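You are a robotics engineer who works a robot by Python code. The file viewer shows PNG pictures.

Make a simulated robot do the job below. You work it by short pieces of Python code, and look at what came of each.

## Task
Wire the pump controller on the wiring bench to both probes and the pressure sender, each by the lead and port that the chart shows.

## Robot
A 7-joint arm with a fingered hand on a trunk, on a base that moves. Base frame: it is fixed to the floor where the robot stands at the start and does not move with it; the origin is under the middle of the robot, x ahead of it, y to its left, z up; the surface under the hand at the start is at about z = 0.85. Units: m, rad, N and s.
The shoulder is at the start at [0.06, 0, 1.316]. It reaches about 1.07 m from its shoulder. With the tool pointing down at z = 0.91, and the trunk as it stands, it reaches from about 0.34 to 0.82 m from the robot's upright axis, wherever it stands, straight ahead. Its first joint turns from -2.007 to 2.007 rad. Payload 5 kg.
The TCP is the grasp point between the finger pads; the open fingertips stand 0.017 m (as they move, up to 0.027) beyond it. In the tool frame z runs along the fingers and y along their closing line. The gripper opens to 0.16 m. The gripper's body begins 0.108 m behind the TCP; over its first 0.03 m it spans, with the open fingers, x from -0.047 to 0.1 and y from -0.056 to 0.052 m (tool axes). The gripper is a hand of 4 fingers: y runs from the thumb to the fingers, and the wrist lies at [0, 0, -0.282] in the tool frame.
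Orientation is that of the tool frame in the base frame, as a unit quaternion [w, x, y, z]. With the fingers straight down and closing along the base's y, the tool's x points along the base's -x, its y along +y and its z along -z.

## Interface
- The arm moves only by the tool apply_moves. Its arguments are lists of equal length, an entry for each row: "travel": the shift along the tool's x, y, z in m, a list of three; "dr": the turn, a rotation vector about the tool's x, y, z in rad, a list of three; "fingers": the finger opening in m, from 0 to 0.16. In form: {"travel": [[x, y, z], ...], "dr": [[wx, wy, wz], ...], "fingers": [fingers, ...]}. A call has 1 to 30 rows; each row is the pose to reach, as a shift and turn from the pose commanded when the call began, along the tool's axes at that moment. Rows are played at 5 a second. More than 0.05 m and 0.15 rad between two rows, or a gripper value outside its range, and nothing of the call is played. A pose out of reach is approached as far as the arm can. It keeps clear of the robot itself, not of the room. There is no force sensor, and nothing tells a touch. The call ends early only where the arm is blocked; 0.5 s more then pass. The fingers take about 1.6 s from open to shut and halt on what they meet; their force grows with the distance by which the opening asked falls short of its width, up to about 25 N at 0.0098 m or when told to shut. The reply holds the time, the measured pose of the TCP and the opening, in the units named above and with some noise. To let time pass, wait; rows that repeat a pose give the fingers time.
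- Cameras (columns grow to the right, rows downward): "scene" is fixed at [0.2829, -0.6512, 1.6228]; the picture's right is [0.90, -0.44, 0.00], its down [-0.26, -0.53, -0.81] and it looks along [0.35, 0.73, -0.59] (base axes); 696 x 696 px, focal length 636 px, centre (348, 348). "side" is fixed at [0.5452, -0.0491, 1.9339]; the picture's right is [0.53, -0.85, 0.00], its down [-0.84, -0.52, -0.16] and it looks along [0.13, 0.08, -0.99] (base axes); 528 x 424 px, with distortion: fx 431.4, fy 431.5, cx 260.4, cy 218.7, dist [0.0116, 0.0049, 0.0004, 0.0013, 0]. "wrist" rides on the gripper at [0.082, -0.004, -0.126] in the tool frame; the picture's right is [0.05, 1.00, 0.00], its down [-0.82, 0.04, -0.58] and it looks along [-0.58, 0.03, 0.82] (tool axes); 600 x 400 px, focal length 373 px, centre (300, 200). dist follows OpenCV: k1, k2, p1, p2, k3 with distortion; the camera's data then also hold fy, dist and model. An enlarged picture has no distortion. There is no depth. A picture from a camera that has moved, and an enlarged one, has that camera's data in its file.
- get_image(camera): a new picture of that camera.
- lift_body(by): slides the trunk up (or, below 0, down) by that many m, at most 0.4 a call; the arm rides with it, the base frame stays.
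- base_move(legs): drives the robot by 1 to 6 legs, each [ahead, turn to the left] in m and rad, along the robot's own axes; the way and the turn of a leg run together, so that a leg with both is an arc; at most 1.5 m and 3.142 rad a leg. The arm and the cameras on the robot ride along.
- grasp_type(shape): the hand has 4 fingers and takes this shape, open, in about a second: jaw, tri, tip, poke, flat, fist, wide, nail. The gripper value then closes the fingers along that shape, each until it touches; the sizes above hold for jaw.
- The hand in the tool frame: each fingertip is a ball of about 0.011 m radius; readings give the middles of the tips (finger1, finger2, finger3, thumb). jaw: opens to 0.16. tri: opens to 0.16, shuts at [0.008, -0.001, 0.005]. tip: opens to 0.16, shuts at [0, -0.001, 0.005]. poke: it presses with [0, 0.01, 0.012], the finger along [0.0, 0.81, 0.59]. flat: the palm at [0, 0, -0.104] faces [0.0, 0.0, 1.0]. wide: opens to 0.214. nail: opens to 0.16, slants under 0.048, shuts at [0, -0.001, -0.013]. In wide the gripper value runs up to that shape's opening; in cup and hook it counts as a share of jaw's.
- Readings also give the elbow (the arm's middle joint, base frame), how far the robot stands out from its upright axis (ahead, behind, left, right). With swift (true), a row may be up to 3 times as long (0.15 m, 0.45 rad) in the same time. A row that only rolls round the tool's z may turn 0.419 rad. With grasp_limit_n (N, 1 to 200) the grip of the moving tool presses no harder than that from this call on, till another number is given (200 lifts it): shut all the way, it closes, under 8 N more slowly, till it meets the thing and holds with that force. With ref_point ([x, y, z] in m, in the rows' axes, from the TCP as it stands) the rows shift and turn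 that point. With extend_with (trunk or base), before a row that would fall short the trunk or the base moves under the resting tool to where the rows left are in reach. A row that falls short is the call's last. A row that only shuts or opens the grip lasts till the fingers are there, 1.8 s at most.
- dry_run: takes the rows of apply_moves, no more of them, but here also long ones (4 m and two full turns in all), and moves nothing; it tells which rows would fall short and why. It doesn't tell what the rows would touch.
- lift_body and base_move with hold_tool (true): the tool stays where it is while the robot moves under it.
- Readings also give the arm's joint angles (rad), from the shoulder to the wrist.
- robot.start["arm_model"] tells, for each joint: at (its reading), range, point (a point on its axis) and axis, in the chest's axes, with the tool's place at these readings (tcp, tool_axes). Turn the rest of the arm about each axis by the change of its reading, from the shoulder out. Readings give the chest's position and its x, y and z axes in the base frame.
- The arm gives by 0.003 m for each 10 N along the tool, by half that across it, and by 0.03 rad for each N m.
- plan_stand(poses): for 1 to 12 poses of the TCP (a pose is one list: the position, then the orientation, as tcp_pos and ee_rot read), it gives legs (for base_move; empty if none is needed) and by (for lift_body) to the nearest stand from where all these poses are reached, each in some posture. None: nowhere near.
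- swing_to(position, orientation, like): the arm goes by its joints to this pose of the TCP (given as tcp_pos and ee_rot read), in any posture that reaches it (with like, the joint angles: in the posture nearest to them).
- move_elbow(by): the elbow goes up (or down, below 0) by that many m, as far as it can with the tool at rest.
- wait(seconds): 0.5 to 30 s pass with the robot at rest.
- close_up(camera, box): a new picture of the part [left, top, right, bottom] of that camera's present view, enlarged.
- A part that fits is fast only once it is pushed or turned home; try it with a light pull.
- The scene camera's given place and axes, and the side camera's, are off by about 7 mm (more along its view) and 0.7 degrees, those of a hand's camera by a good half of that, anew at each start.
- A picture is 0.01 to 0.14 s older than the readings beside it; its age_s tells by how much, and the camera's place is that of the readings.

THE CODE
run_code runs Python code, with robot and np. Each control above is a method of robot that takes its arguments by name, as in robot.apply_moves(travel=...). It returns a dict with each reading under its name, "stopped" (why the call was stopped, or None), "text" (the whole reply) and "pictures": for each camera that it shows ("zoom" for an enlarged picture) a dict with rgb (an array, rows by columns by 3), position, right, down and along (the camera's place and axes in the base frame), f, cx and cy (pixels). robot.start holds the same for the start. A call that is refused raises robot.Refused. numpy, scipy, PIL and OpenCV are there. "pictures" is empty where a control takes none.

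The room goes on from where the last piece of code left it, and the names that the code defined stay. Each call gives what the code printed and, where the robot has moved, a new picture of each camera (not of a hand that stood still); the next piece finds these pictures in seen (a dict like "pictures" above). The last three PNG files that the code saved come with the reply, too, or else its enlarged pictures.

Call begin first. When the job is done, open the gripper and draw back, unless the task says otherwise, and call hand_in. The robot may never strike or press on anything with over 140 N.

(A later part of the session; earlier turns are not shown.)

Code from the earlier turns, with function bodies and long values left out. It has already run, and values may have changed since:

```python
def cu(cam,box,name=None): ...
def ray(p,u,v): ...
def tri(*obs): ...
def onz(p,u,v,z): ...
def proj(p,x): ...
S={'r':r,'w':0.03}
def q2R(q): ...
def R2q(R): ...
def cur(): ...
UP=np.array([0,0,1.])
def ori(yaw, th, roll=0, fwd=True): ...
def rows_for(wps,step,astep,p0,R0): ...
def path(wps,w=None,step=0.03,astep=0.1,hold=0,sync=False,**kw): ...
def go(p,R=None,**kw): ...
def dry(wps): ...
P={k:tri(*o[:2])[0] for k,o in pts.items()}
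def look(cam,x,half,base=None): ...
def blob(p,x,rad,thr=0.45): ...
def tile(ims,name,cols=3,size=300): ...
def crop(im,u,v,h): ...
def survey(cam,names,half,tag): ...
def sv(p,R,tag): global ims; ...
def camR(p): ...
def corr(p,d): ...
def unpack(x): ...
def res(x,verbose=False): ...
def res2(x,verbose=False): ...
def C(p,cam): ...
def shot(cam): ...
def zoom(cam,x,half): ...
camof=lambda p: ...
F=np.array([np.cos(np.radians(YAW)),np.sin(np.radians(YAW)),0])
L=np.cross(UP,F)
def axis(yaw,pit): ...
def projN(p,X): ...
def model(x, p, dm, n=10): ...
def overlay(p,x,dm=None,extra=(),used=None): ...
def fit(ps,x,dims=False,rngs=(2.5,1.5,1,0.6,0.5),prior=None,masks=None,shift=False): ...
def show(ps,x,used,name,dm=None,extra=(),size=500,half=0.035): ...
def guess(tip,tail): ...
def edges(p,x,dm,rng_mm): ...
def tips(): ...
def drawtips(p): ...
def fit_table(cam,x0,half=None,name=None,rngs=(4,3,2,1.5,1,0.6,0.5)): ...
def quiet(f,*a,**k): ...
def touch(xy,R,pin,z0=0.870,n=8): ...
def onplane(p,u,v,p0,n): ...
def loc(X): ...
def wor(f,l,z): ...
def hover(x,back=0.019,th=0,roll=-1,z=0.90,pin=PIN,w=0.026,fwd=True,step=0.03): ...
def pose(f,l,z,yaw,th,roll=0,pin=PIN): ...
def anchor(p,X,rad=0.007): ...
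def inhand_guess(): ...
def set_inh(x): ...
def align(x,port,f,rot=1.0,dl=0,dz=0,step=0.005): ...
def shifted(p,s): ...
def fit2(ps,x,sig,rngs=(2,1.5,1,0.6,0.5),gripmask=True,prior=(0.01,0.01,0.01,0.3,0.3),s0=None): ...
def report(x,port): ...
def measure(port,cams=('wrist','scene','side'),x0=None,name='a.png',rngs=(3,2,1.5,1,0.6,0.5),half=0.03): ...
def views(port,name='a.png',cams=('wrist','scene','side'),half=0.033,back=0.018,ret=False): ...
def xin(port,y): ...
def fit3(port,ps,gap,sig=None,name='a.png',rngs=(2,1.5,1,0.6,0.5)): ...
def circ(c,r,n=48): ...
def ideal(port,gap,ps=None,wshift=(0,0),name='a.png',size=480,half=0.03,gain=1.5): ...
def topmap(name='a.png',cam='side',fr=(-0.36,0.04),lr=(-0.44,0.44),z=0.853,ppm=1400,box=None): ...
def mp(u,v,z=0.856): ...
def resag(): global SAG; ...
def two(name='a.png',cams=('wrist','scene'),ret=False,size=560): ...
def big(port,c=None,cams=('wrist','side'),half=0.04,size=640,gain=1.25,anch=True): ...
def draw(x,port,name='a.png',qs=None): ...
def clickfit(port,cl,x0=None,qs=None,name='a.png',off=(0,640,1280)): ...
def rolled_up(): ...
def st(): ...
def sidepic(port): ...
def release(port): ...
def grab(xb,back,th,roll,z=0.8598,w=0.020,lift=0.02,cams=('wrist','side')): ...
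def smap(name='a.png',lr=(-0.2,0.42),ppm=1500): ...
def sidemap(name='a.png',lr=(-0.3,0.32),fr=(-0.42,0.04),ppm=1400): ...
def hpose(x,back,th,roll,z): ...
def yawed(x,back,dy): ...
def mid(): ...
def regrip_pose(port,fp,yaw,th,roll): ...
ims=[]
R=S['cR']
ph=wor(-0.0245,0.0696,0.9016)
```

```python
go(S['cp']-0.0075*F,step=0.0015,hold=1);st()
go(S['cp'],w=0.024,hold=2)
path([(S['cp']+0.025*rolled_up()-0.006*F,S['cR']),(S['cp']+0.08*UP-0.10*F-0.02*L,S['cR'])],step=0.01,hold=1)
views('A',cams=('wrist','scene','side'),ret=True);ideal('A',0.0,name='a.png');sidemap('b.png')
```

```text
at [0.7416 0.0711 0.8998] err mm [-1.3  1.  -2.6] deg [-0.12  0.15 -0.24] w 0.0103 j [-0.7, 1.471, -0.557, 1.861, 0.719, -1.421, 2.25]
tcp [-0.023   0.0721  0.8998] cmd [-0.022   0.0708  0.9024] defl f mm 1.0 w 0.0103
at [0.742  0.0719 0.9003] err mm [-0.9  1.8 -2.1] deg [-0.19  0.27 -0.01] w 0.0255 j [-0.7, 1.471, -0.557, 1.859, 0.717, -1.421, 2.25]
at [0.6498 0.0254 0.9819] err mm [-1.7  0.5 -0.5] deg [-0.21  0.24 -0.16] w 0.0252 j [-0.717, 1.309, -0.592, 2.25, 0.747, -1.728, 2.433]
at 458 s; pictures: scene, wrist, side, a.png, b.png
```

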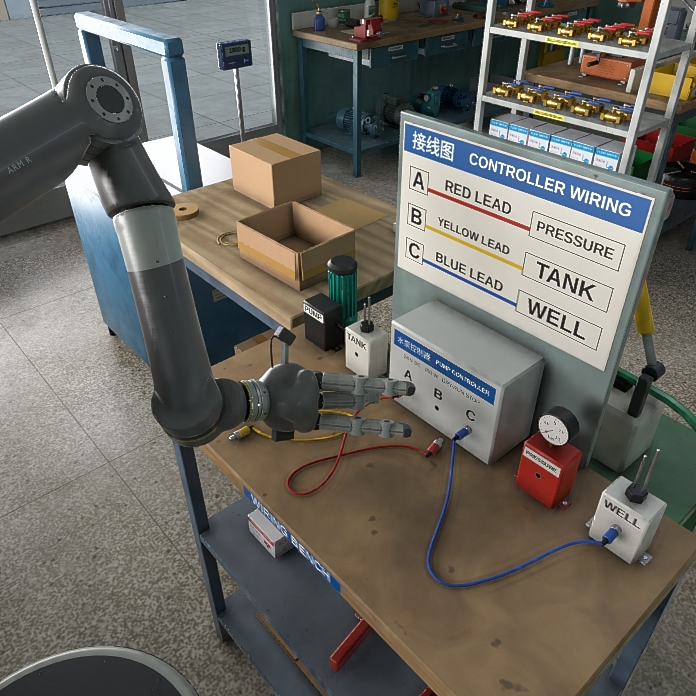

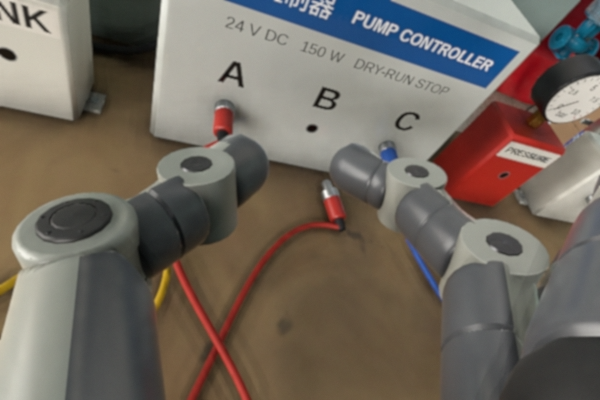

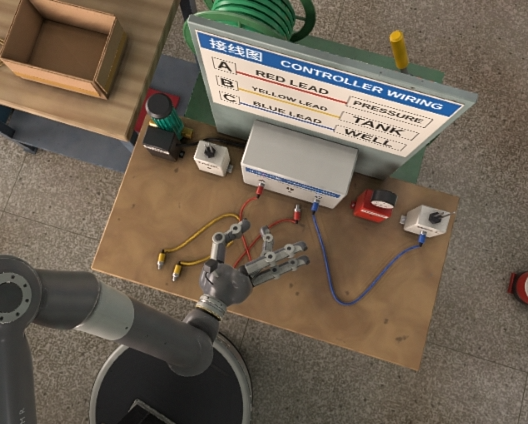

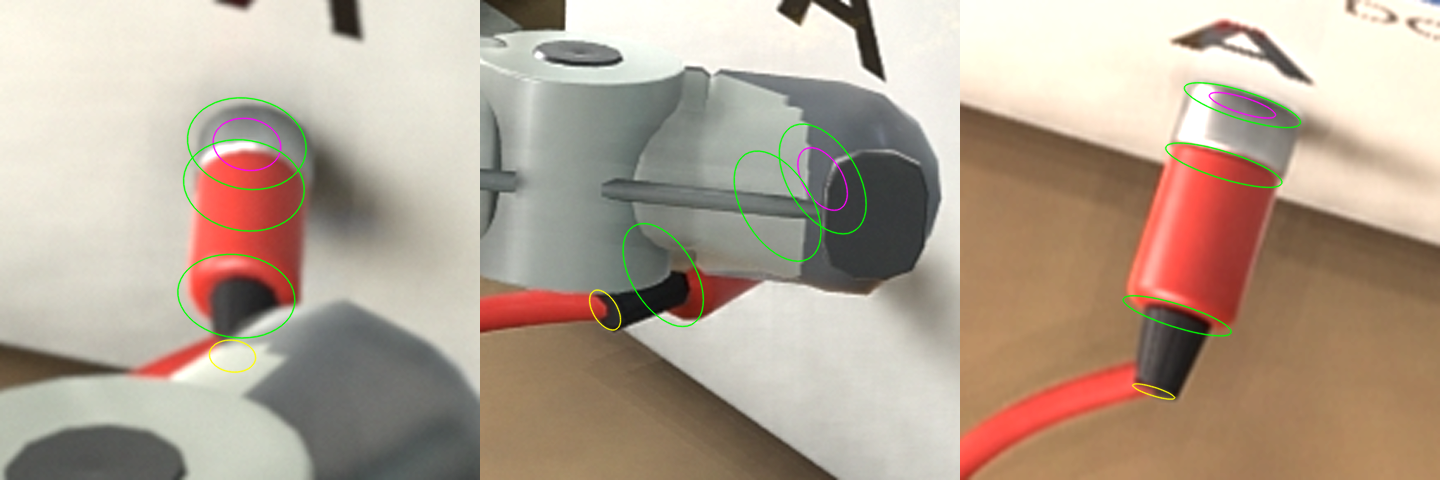

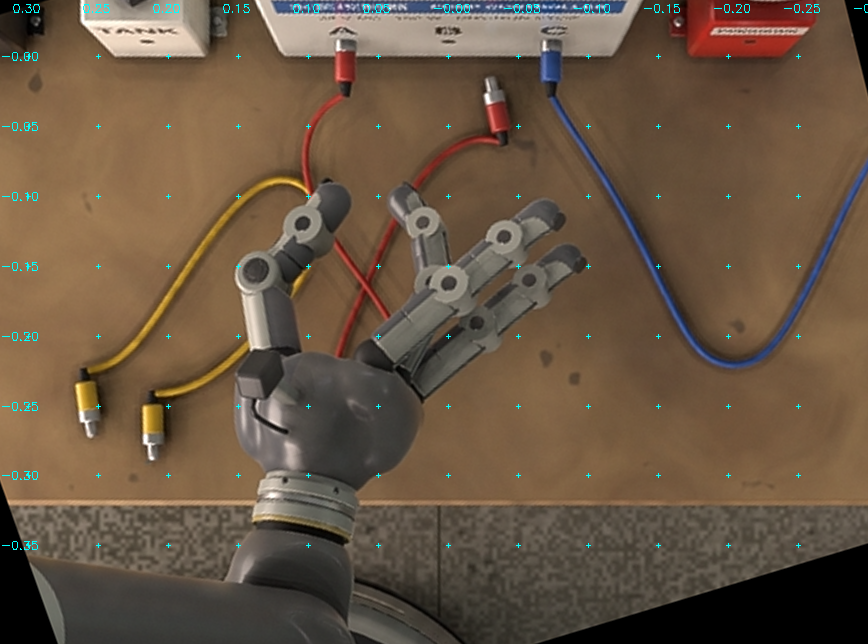

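```python
x=guess(mp(489,77),mp(502,143));print(loc(x[:3]),np.degrees(x[3]))
x,_=fit_table('side',x,name='b.png');print(loc(x[:3]))
c=x[:3]-0.017*axis(x[3],0);cl=loc(c);print(cl)
go(S['cp'],w=0.004,hold=1,grasp_limit_n=5)
path([pose(-0.10,cl[1],0.95,15,60,14),pose(cl[0]-0.002,cl[1]+0.002,0.925,15,60,14)],step=0.015,astep=0.07,hold=1)
print([loc(t) for t in tips()])
x,_=fit_table('wrist',x,name='a.png',half=110);print(loc(x[:3]));resag()
```

```text
[-0.0268 -0.0316  0.856 ] 26.14288985833929
side [ 0.7648 -0.0305  0.856 ] 27.1 used 0.75
[-0.0269 -0.0321  0.856 ]
[-0.0435 -0.0356  0.856 ]
at [0.6501 0.0256 0.9816] err mm [-1.4  0.7 -0.8] deg [-0.1   0.17 -0.09] w 0.0027 j [-0.717, 1.309, -0.592, 2.248, 0.747, -1.728, 2.435]
at [ 0.7429 -0.0359  0.9263] err mm [-1.8  1.4 -2.5] deg [-0.17  0.07  0.22] w 0.0027 j [-0.578, 1.391, -0.778, 1.939, 0.201, -1.346, 2.531]
[array([-0.0442, -0.142 ,  0.9879]), array([-0.0434, -0.0442,  0.9256]), array([-0.0771, -0.1575,  0.939 ]), array([-0.0457, -0.0171,  0.9206])]
wrist [ 0.7616 -0.0287  0.856 ] 32.5 used 0.4
[-0.0294 -0.0294  0.856 ]
sag [-1.   1.3 -4. ]
at 462 s; pictures: scene, wrist, side, b.png, a.png
```

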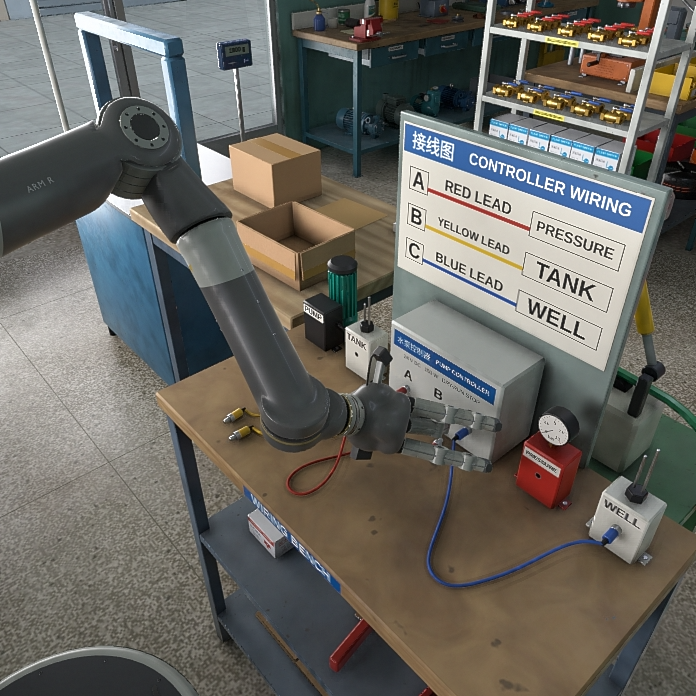

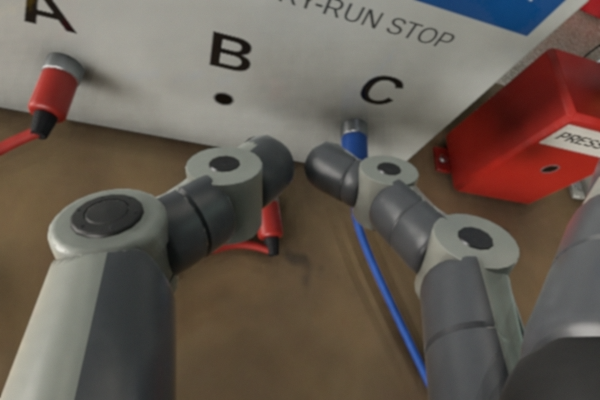

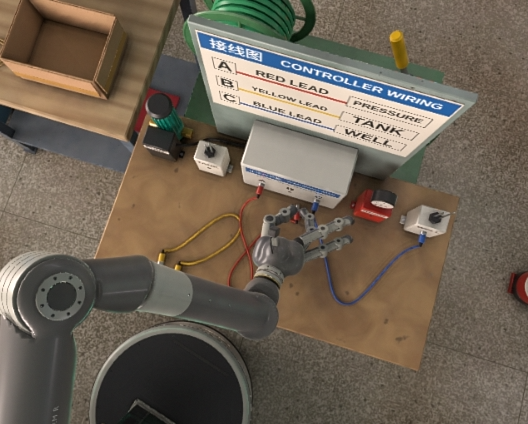

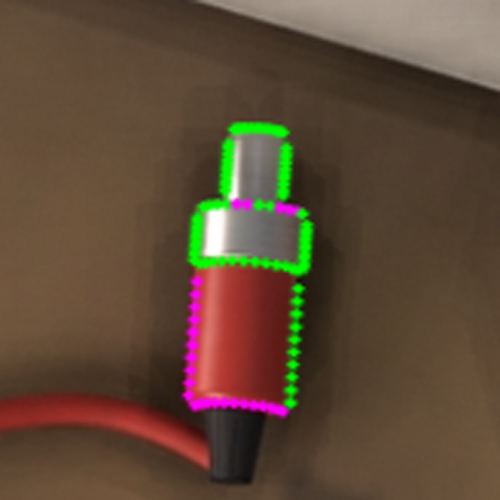

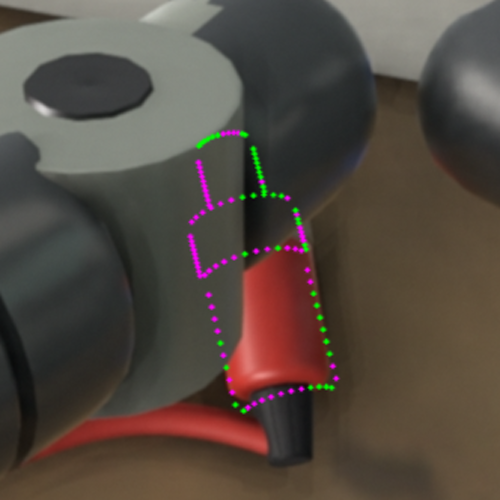

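```python
p,R=pose(-0.0425,-0.0328,0.88,15,60,14);go(p,R,step=0.006,hold=1);print([loc(t) for t in tips()]);i0=two(ret=True,cams=('wrist','side'))
p,R=pose(-0.0425,-0.0328,0.866,15,60,14);go(p,R,step=0.002,hold=2);print([loc(t) for t in tips()],S['r']['width']);i1=two(ret=True,cams=('wrist','side'))
tile([i0[0],i1[0],i0[1],i1[1]],'a.png',2,480)
```

```text
at [ 0.7469 -0.0362  0.8808] err mm [-0.4  1.8 -3. ] deg [-0.17  0.07  0.22] w 0.0027 j [-0.546, 1.497, -0.733, 1.84, 0.272, -1.342, 2.503]
[array([-0.0404, -0.1434,  0.9424]), array([-0.0396, -0.0455,  0.8801]), array([-0.0733, -0.1588,  0.8935]), array([-0.0419, -0.0184,  0.8751])]
at [ 0.7466 -0.036   0.8707] err mm [-0.7  2.   0.9] deg [-0.19 -0.05  0.07] w 0.0043 j [-0.545, 1.504, -0.728, 1.833, 0.278, -1.342, 2.499]
[array([-0.041 , -0.1431,  0.9324]), array([-0.0412, -0.0464,  0.8713]), array([-0.0739, -0.1585,  0.8835]), array([-0.0427, -0.0198,  0.8653])] 0.0043
at 466 s; pictures: scene, wrist, side, a.png
```

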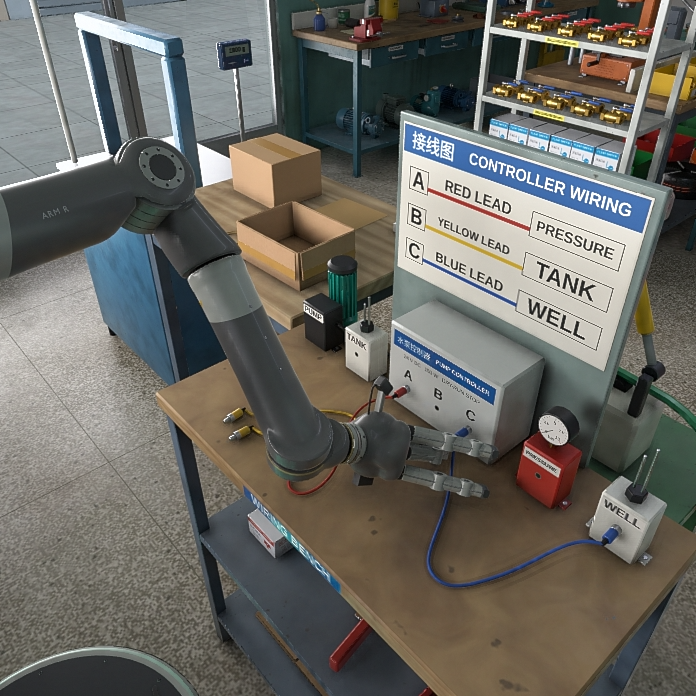

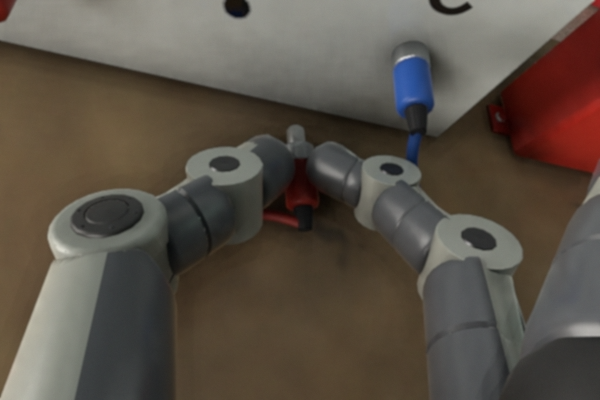

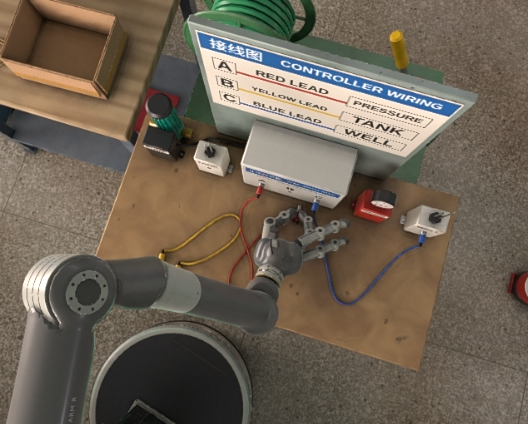

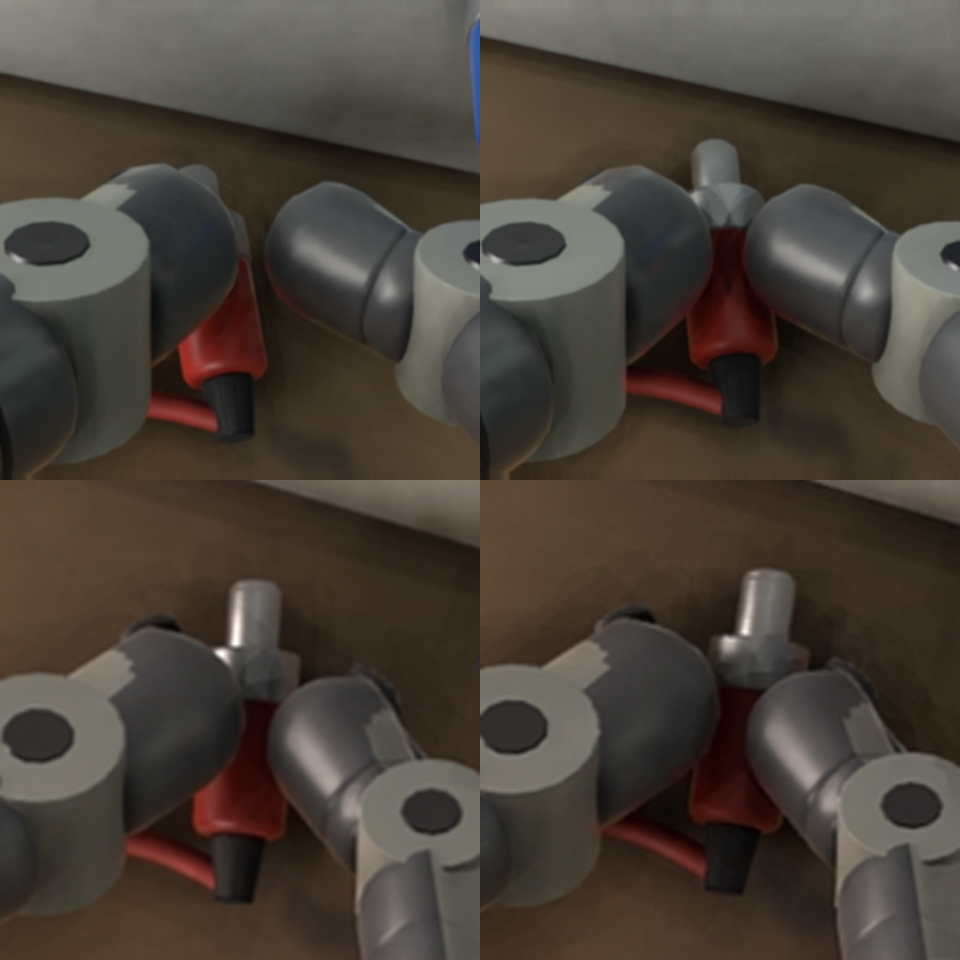

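```python
p,R=pose(-0.0425,-0.0328,0.8675,15,60,14);go(p,R,step=0.002)
p,R=pose(-0.09,-0.0328,0.8672,15,60,14);go(p,R,step=0.005,hold=1);print([loc(t) for t in tips()],S['r']['width']);i0=two(ret=True,cams=('wrist','side'))
tile(i0,'a.png',2,480);sidemap('b.png')
```

```text
at [ 0.7466 -0.036   0.8709] err mm [-0.7  2.  -0.4] deg [-0.09 -0.03  0.13] w 0.0043 j [-0.545, 1.503, -0.728, 1.834, 0.276, -1.342, 2.499]
at [ 0.6997 -0.0475  0.8694] err mm [-1.7  2.8 -1.6] deg [-0.09 -0.03  0.13] w 0.0033 j [-0.531, 1.492, -0.695, 1.953, 0.34, -1.487, 2.501]
[array([-0.0892, -0.1421,  0.9309]), array([-0.0874, -0.044 ,  0.8689]), array([-0.1221, -0.1575,  0.882 ]), array([-0.0907, -0.0188,  0.8645])] 0.0033
at 470 s; pictures: scene, wrist, side, a.png, b.png
```

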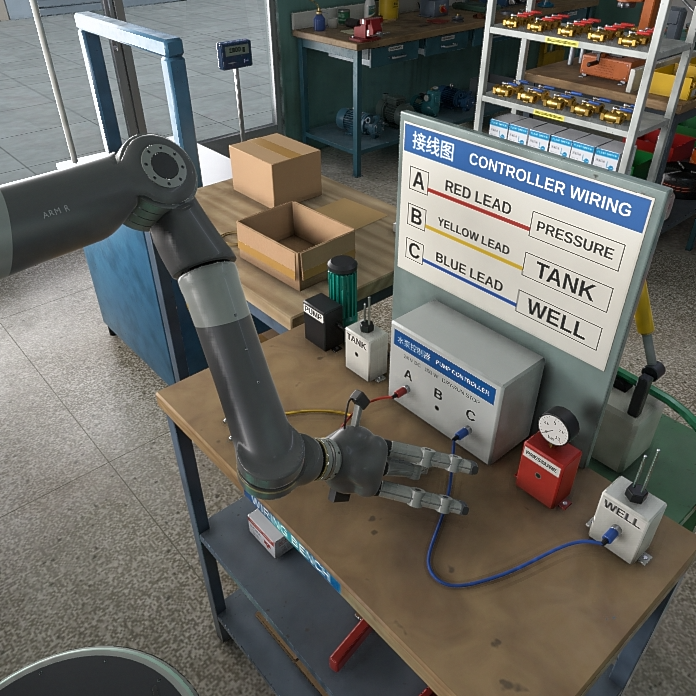

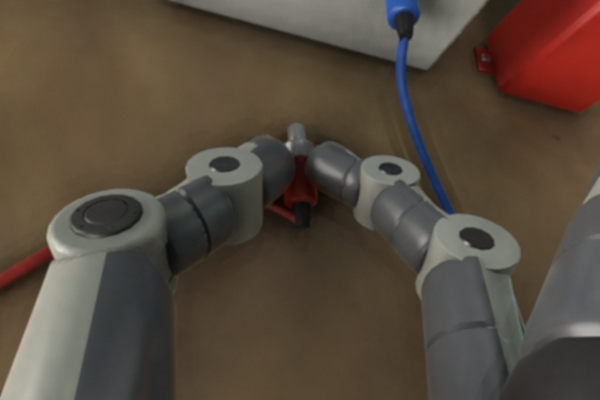

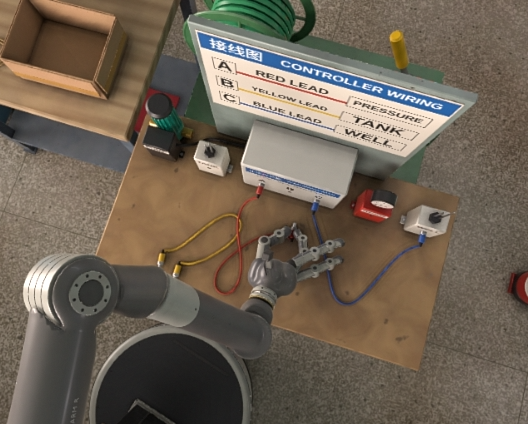

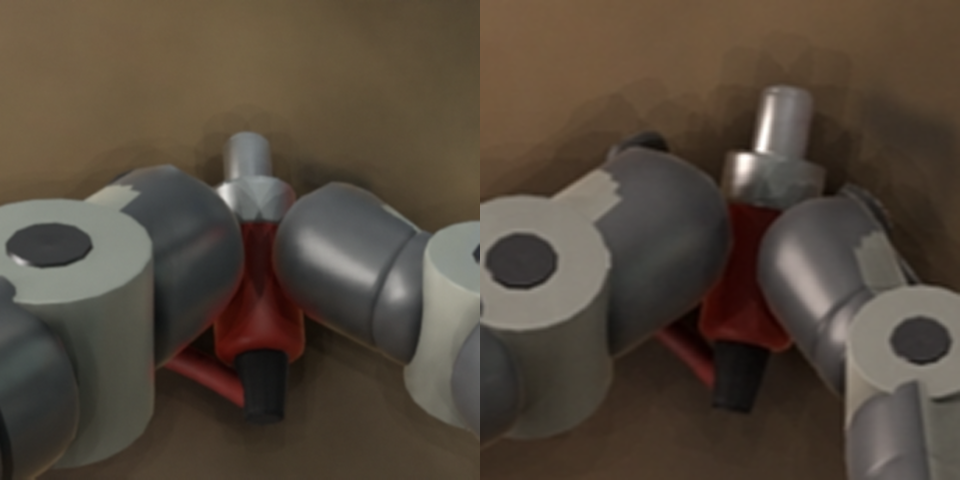

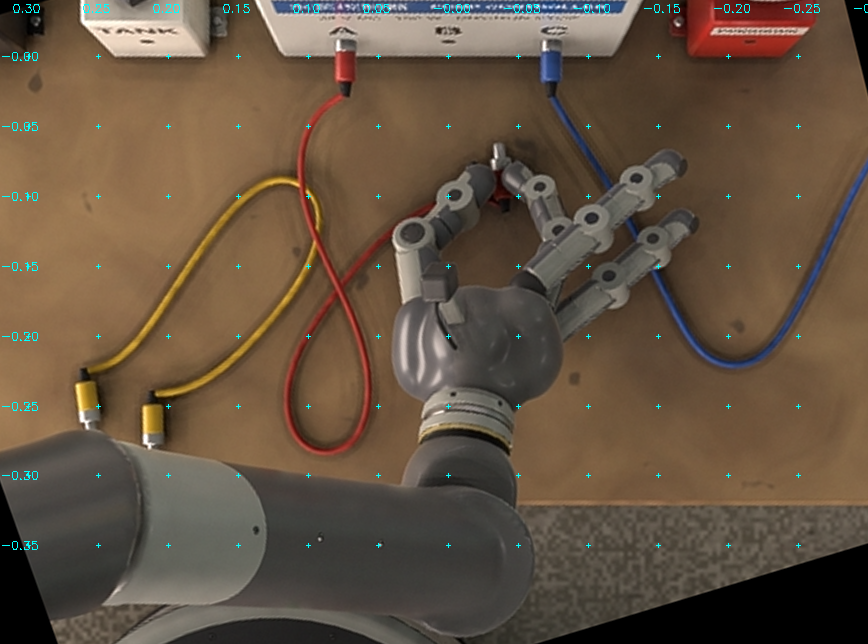

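```python
wps=[pose(-0.15,-0.05,0.867,8,60,14),pose(-0.21,-0.08,0.867,-5,60,12)]
w2=[pose(-0.265,-0.115,0.867,-25,60,10)]
dry(wps+w2)
path(wps,step=0.006,astep=0.03,hold=1);print([loc(t) for t in tips()],S['r']['width']);i0=two(ret=True,cams=('wrist','side'))
tile(i0,'a.png',2,480);sidemap('b.png')
```

```text
every row is in reach
fingertips at the last pose, as now bent (base frame): [[0.509, -0.277, 0.923], [0.552, -0.186, 0.869], [0.474, -0.274, 0.874], [0.561, -0.16, 0.865]]
at [ 0.5956 -0.1237  0.8701] err mm [-1.8  2.  -0.7] deg [-0.01  0.1   0.03] w 0.0052 j [-0.492, 1.475, -0.56, 2.178, 0.641, -1.534, 2.532]
[array([-0.2484, -0.1858,  0.9275]), array([-0.2142, -0.0921,  0.8693]), array([-0.284 , -0.1872,  0.8781]), array([-0.2065, -0.0662,  0.8653])] 0.0052
at 475 s; pictures: scene, wrist, side, a.png, b.png
```

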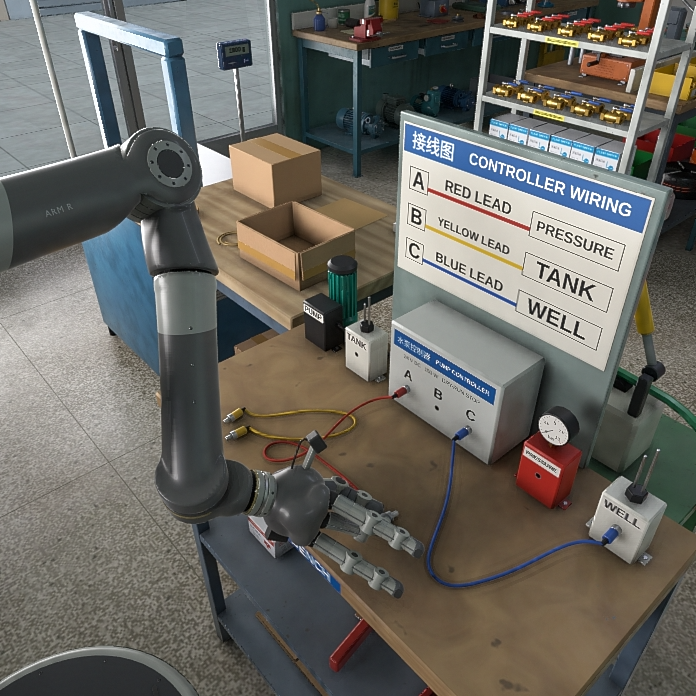

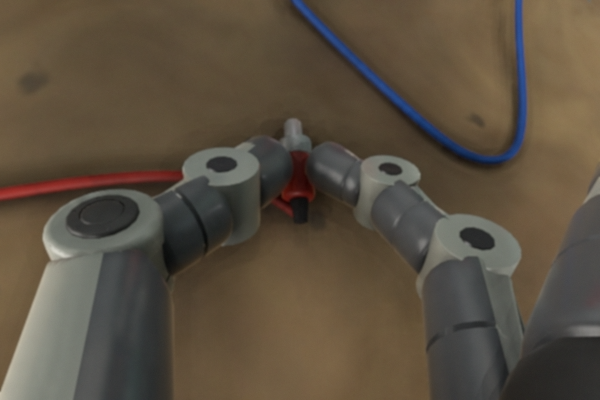

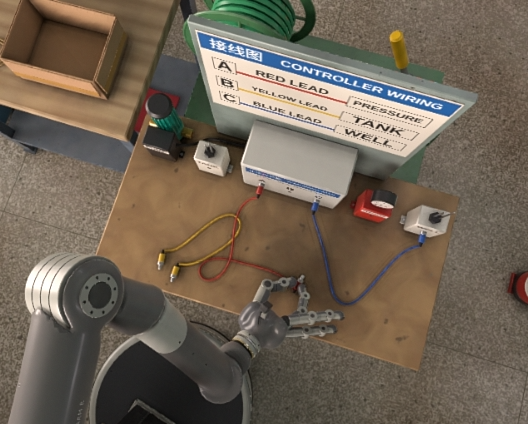

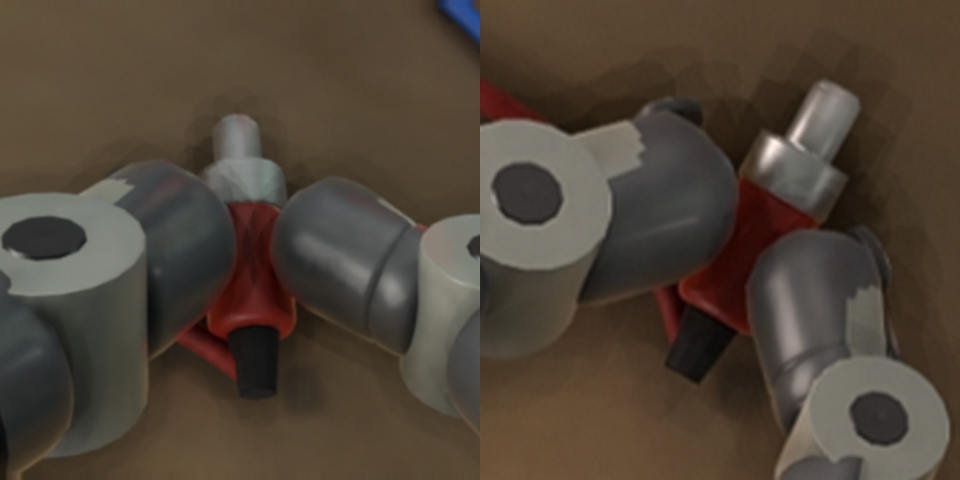

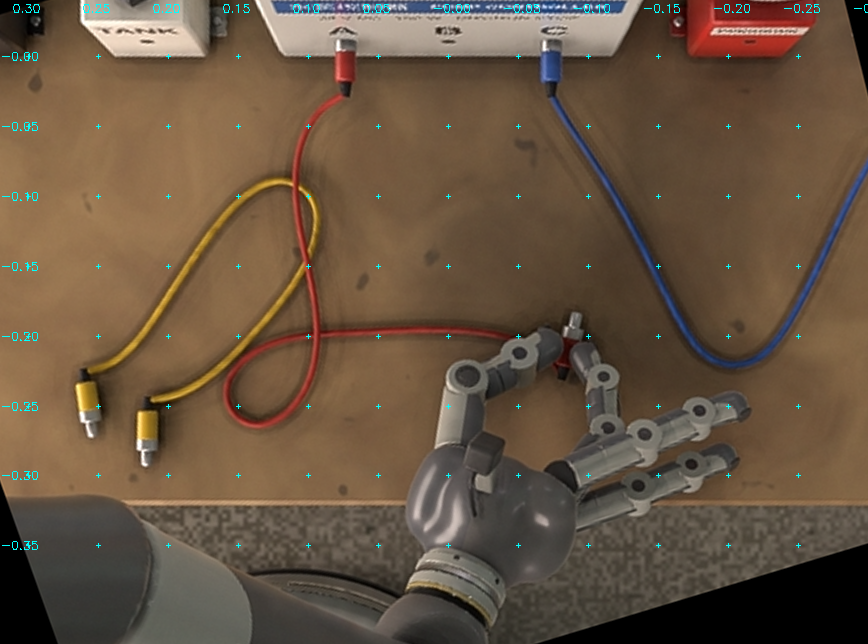

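```python
wps=[pose(-0.235,-0.12,0.867,-28,60,11),pose(-0.266,-0.16,0.867,-52,60,9)]
dry(wps)
path(wps,step=0.005,astep=0.035,hold=1);print([loc(t) for t in tips()],S['r']['width']);i0=two(ret=True,cams=('wrist','side'))
tile(i0,'a.png',2,480);sidemap('b.png')
```

```text
every row is in reach
fingertips at the last pose, as now bent (base frame): [[0.476, -0.288, 0.921], [0.557, -0.226, 0.869], [0.447, -0.269, 0.871], [0.578, -0.207, 0.865]]
at [ 0.5635 -0.2126  0.8698] err mm [-1.6  2.  -1. ] deg [ 0.09 -0.04 -0.06] w 0.0041 j [-0.546, 1.393, -0.504, 2.018, 1.23, -0.759, 2.101]
[array([-0.3731, -0.2053,  0.9211]), array([-0.2784, -0.1654,  0.8683]), array([-0.3959, -0.1791,  0.871 ]), array([-0.254 , -0.1533,  0.8657])] 0.0041
at 481 s; pictures: scene, wrist, side, a.png, b.png
```

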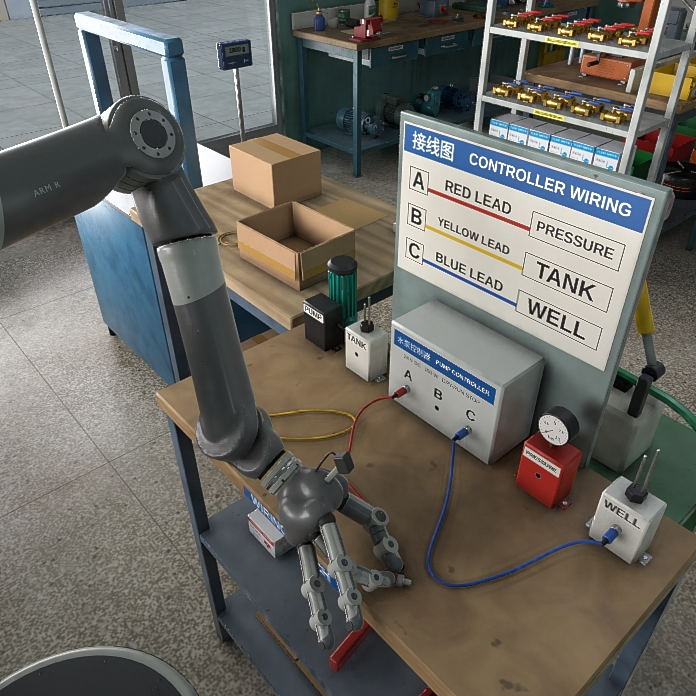

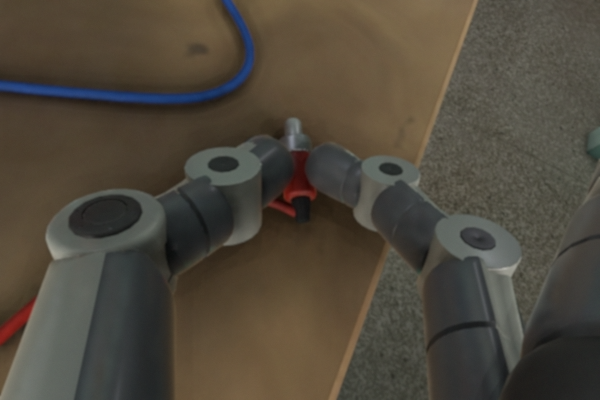

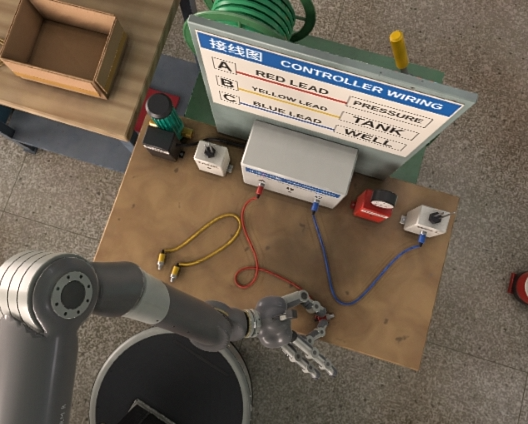

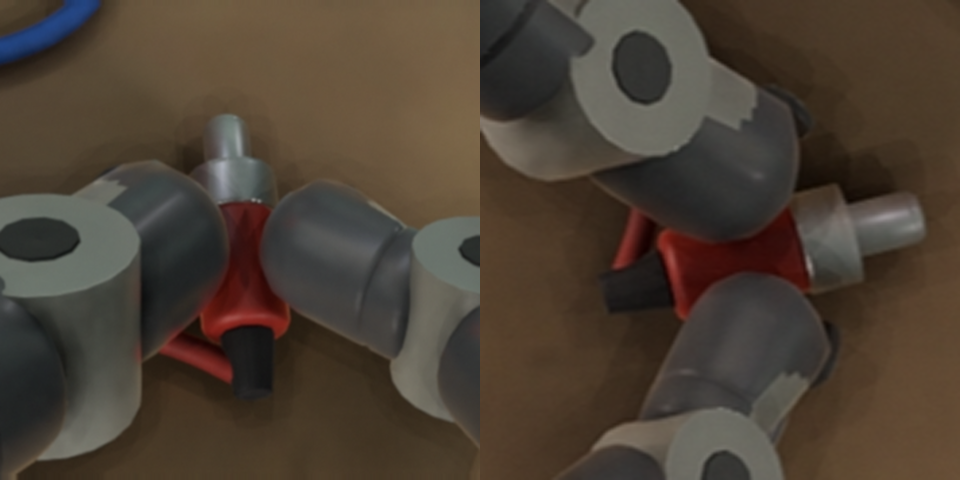

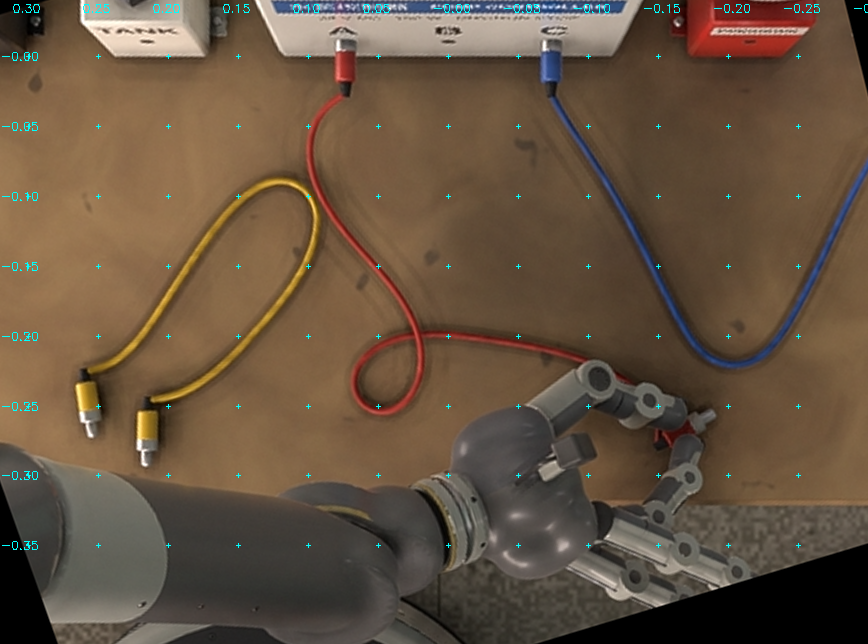

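```python
wps=[pose(-0.266,-0.16,0.867,-72,65,0)]
dry(wps+[pose(-0.266,-0.16,0.8598,-72,65,-1.5)])
path(wps,step=0.005,astep=0.035,hold=1);print([loc(t) for t in tips()],S['r']['width']);i0=two(ret=True,cams=('wrist','scene'))
go(S['cp']-0.002*UP,w=0.018,step=0.001,hold=2);i1=two(ret=True,cams=('wrist','scene'));print([loc(t) for t in tips()],S['r']['width'])
tile([i0[0],i1[0],i0[1],i1[1]],'a.png',2,480)
```

```text
every row is in reach
fingertips at the last pose, as now bent (base frame): [[0.449, -0.252, 0.891], [0.554, -0.222, 0.859], [0.438, -0.226, 0.838], [0.58, -0.211, 0.861]]
at [ 0.564  -0.2122  0.8691] err mm [-1.7  1.6 -1.2] deg [ 0.03 -0.01  0.15] w 0.0041 j [-0.546, 1.421, -0.471, 1.829, 1.883, -0.768, 1.801]
[array([-0.3898, -0.1641,  0.9021]), array([-0.2801, -0.1615,  0.8661]), array([-0.3942, -0.136 ,  0.8482]), array([-0.253 , -0.1582,  0.8676])] 0.0041
at [ 0.5655 -0.2121  0.8666] err mm [-0.2  1.7 -1.7] deg [ 0.11 -0.07  0.2 ] w 0.0201 j [-0.545, 1.426, -0.468, 1.822, 1.885, -0.77, 1.801]
[array([-0.3883, -0.1645,  0.8994]), array([-0.2859, -0.1625,  0.864 ]), array([-0.3927, -0.1363,  0.8456]), array([-0.2443, -0.1587,  0.8645])] 0.0201
at 485 s; pictures: scene, wrist, side, a.png
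```

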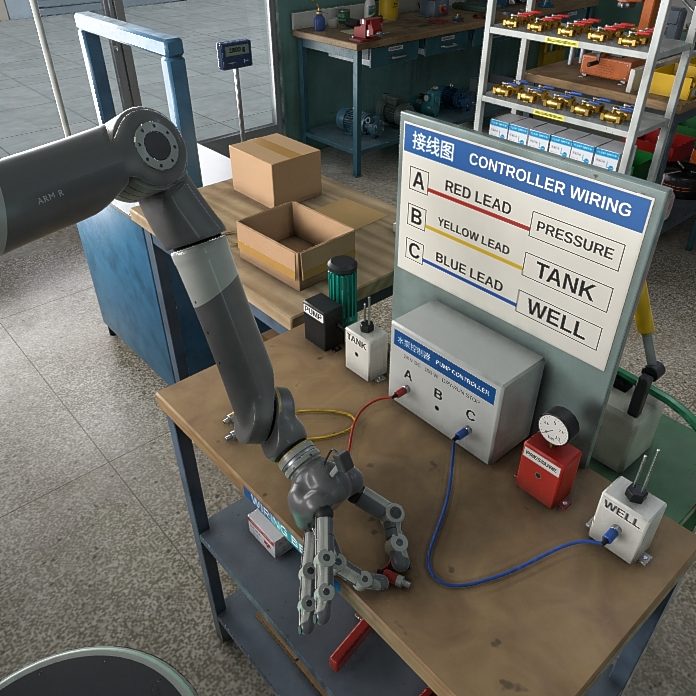

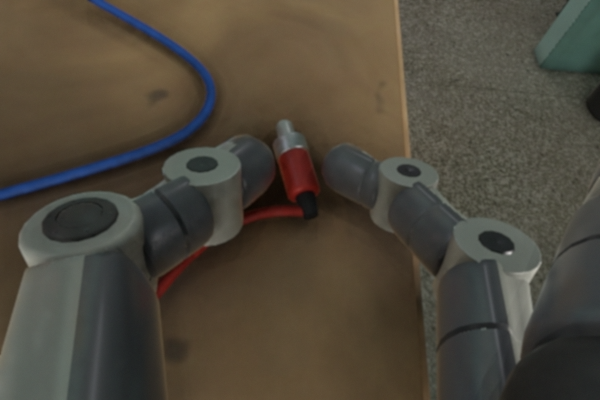

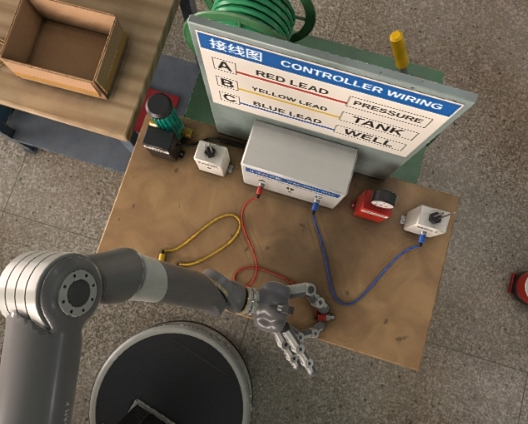

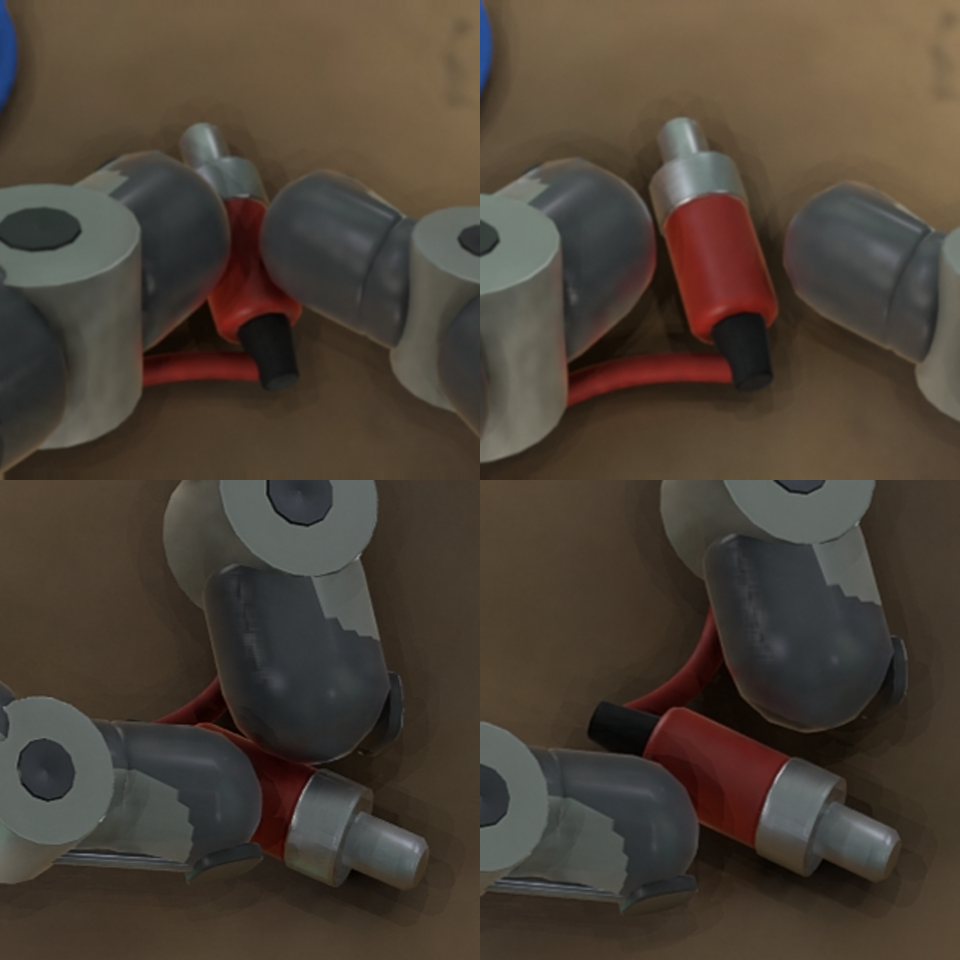

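```python
pw=shot('wrist')
x=guess(onz(pw,284,121,0.857),onz(pw,310,215,0.856));print(loc(x[:3]),np.degrees(x[3]))
x,_=fit_table('wrist',x,name='b.png',half=110);print(loc(x[:3]));resag()
go(S['cp']+0.006*UP,step=0.003)
xx=yawed(x,0.018,-4)
grab(xx,0.018,65,-1.5,cams=('wrist','scene'));print(S['r']['width'])
```

```text
[-0.2603 -0.1779  0.8568] -57.505655835716496
wrist [ 0.5767 -0.2306  0.856 ] -56.7 used 0.82
[-0.2603 -0.1767  0.856 ]
sag [-0.6  1.9 -1.2]
at [ 0.5646 -0.2117  0.8738] err mm [-1.1  2.1 -0.5] deg [ 0.11 -0.07  0.2 ] w 0.0203 j [-0.548, 1.41, -0.473, 1.836, 1.88, -0.766, 1.799]
at [ 0.5648 -0.2129  0.8734] err mm [ 0.3  1.5 -1.9] deg [0.15 0.29 0.04] w 0.0207 j [-0.644, 1.468, -0.555, 1.97, 1.431, -0.71, 2.224]
at [ 0.5643 -0.2133  0.8638] err mm [-0.2  1.1  0.7] deg [-0.03 -0.09  0.17] w 0.0212 j [-0.642, 1.497, -0.548, 1.946, 1.452, -0.723, 2.229]
[0.8935 0.8611 0.8395 0.8623]
at [ 0.5649 -0.212   0.8639] err mm [0.4 2.4 0.8] deg [-0.11 -0.34  0.1 ] w 0.0049 j [-0.644, 1.496, -0.548, 1.946, 1.449, -0.724, 2.236]
[[0.0296, 0.1209, -0.0116], [-0.0005, 0.014, 0.0066], [-0.0301, 0.1251, -0.0152], [0.0003, -0.0183, 0.0047]] [0.8919 0.8603 0.8391 0.8628]
at [ 0.564  -0.2133  0.8816] err mm [-0.5  1.1 -1.5] deg [0.02 0.18 0.11] w 0.0066 j [-0.649, 1.45, -0.56, 1.988, 1.428, -0.71, 2.224]
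[[0.03, 0.1097, -0.0047], [-0.0005, 0.014, 0.0066], [-0.0298, 0.1098, -0.0038], [0.0003, -0.0183, 0.0047]]
0.0066
at 491 s; pictures: scene, wrist, side, b.png, a.png
```

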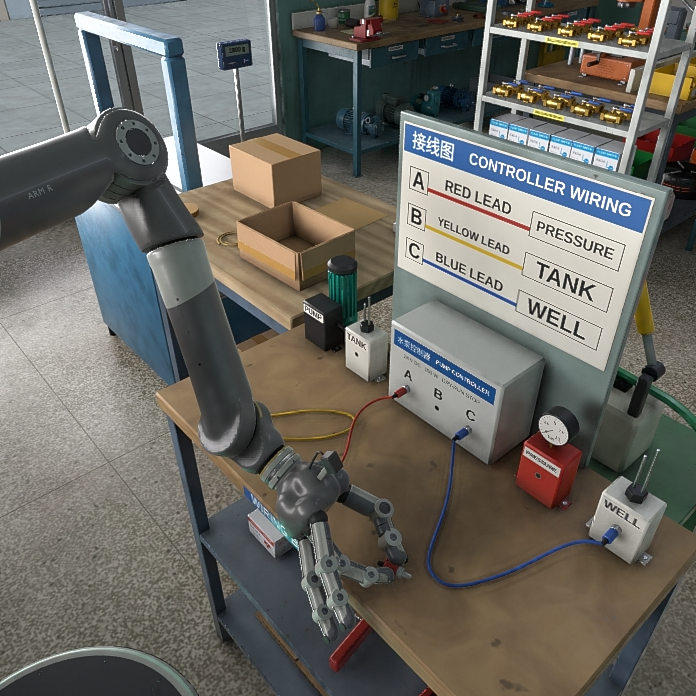

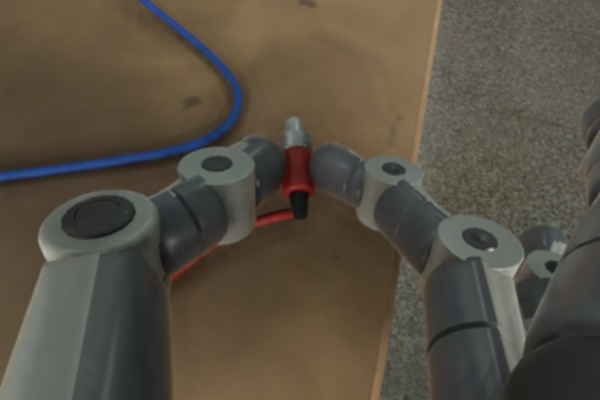

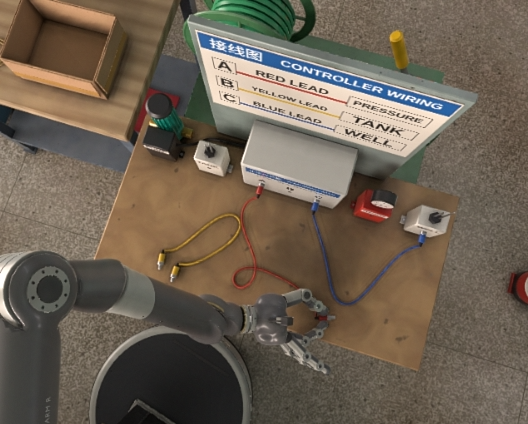

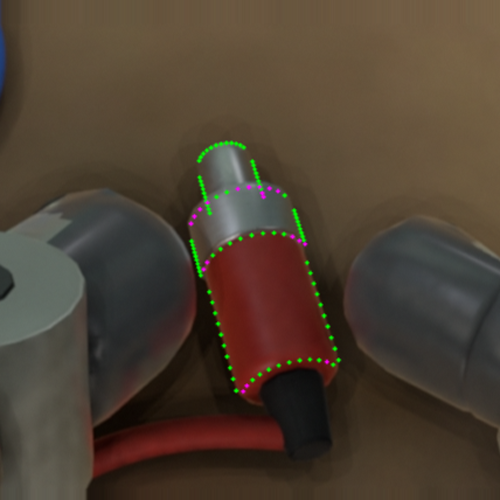

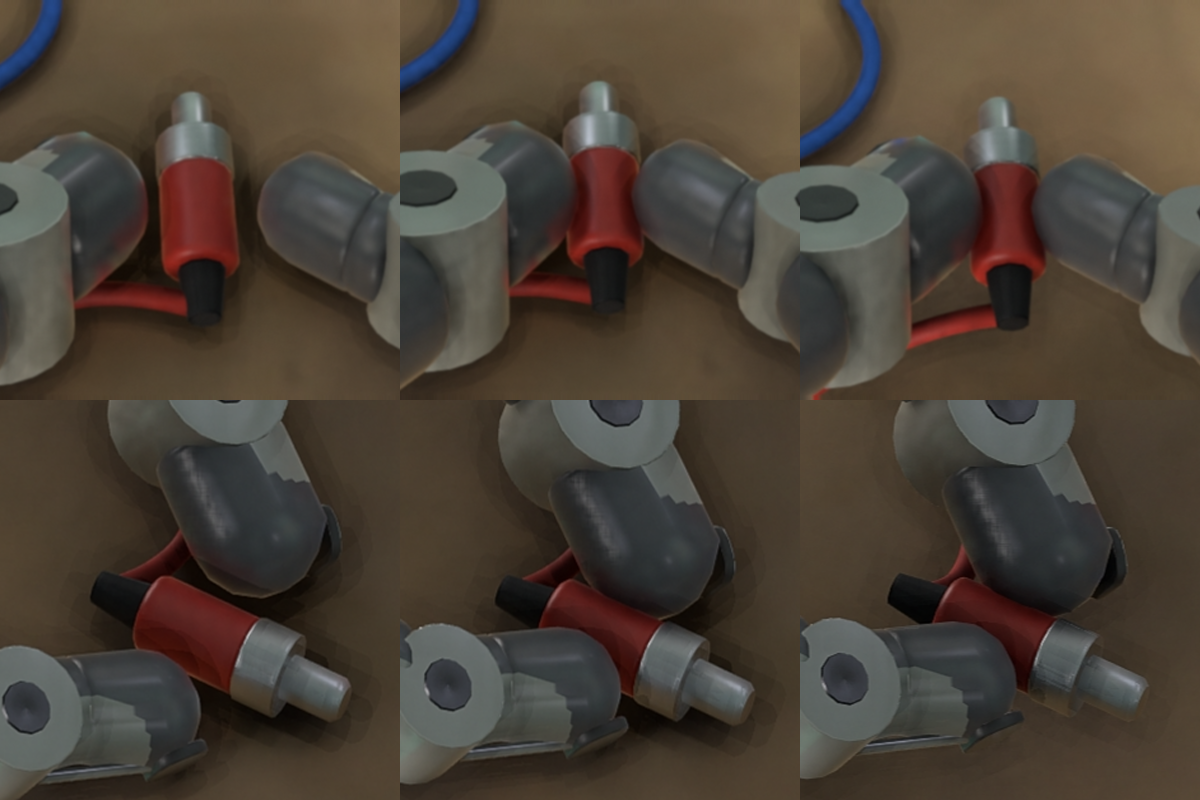

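```python
go(S['cp']+[0,0,0.04],step=0.01)
lp=loc(P['PRES'])[1];print(lp)
wps=[pose(-0.22,-0.17,0.94,-25,65,8),pose(-0.13,-0.19,0.94,10,65,20),pose(-0.075,lp,0.925,15,65,24),pose(-0.056,lp,0.905,15,65,24)]
dry(wps)
path(wps,step=0.014,astep=0.07,hold=2);print(S['r']['width']);sidemap('b.png',lr=(-0.4,0.22))
print([loc(t) for t in tips()])
big('PRES');draw(None,'PRES')
```

```text
at [ 0.5627 -0.2129  0.9216] err mm [-1.8  1.5 -1.5] deg [0.13 0.19 0.21] w 0.0066 j [-0.663, 1.353, -0.593, 2.07, 1.377, -0.7, 2.217]
-0.20561218109849555
every row is in reach
fingertips at the last pose, as now bent (base frame): [[0.809, -0.29, 0.978], [0.787, -0.219, 0.91], [0.791, -0.319, 0.929], [0.778, -0.191, 0.898]]
at [ 0.7779 -0.2065  0.9077] err mm [-0.4  2.3 -0.8] deg [0.22 0.18 0.07] w 0.0065 j [-0.264, 1.625, -0.89, 1.641, 0.284, -1.527, 2.513]
0.0065
[array([-0.0511, -0.2941,  0.9786]), array([-0.054 , -0.2195,  0.9104]), array([-0.0761, -0.3173,  0.9288]), array([-0.056 , -0.1893,  0.8991])]
anchor [-0.51 -0.18]
at 498 s; pictures: scene, wrist, side, b.png, a.png
```

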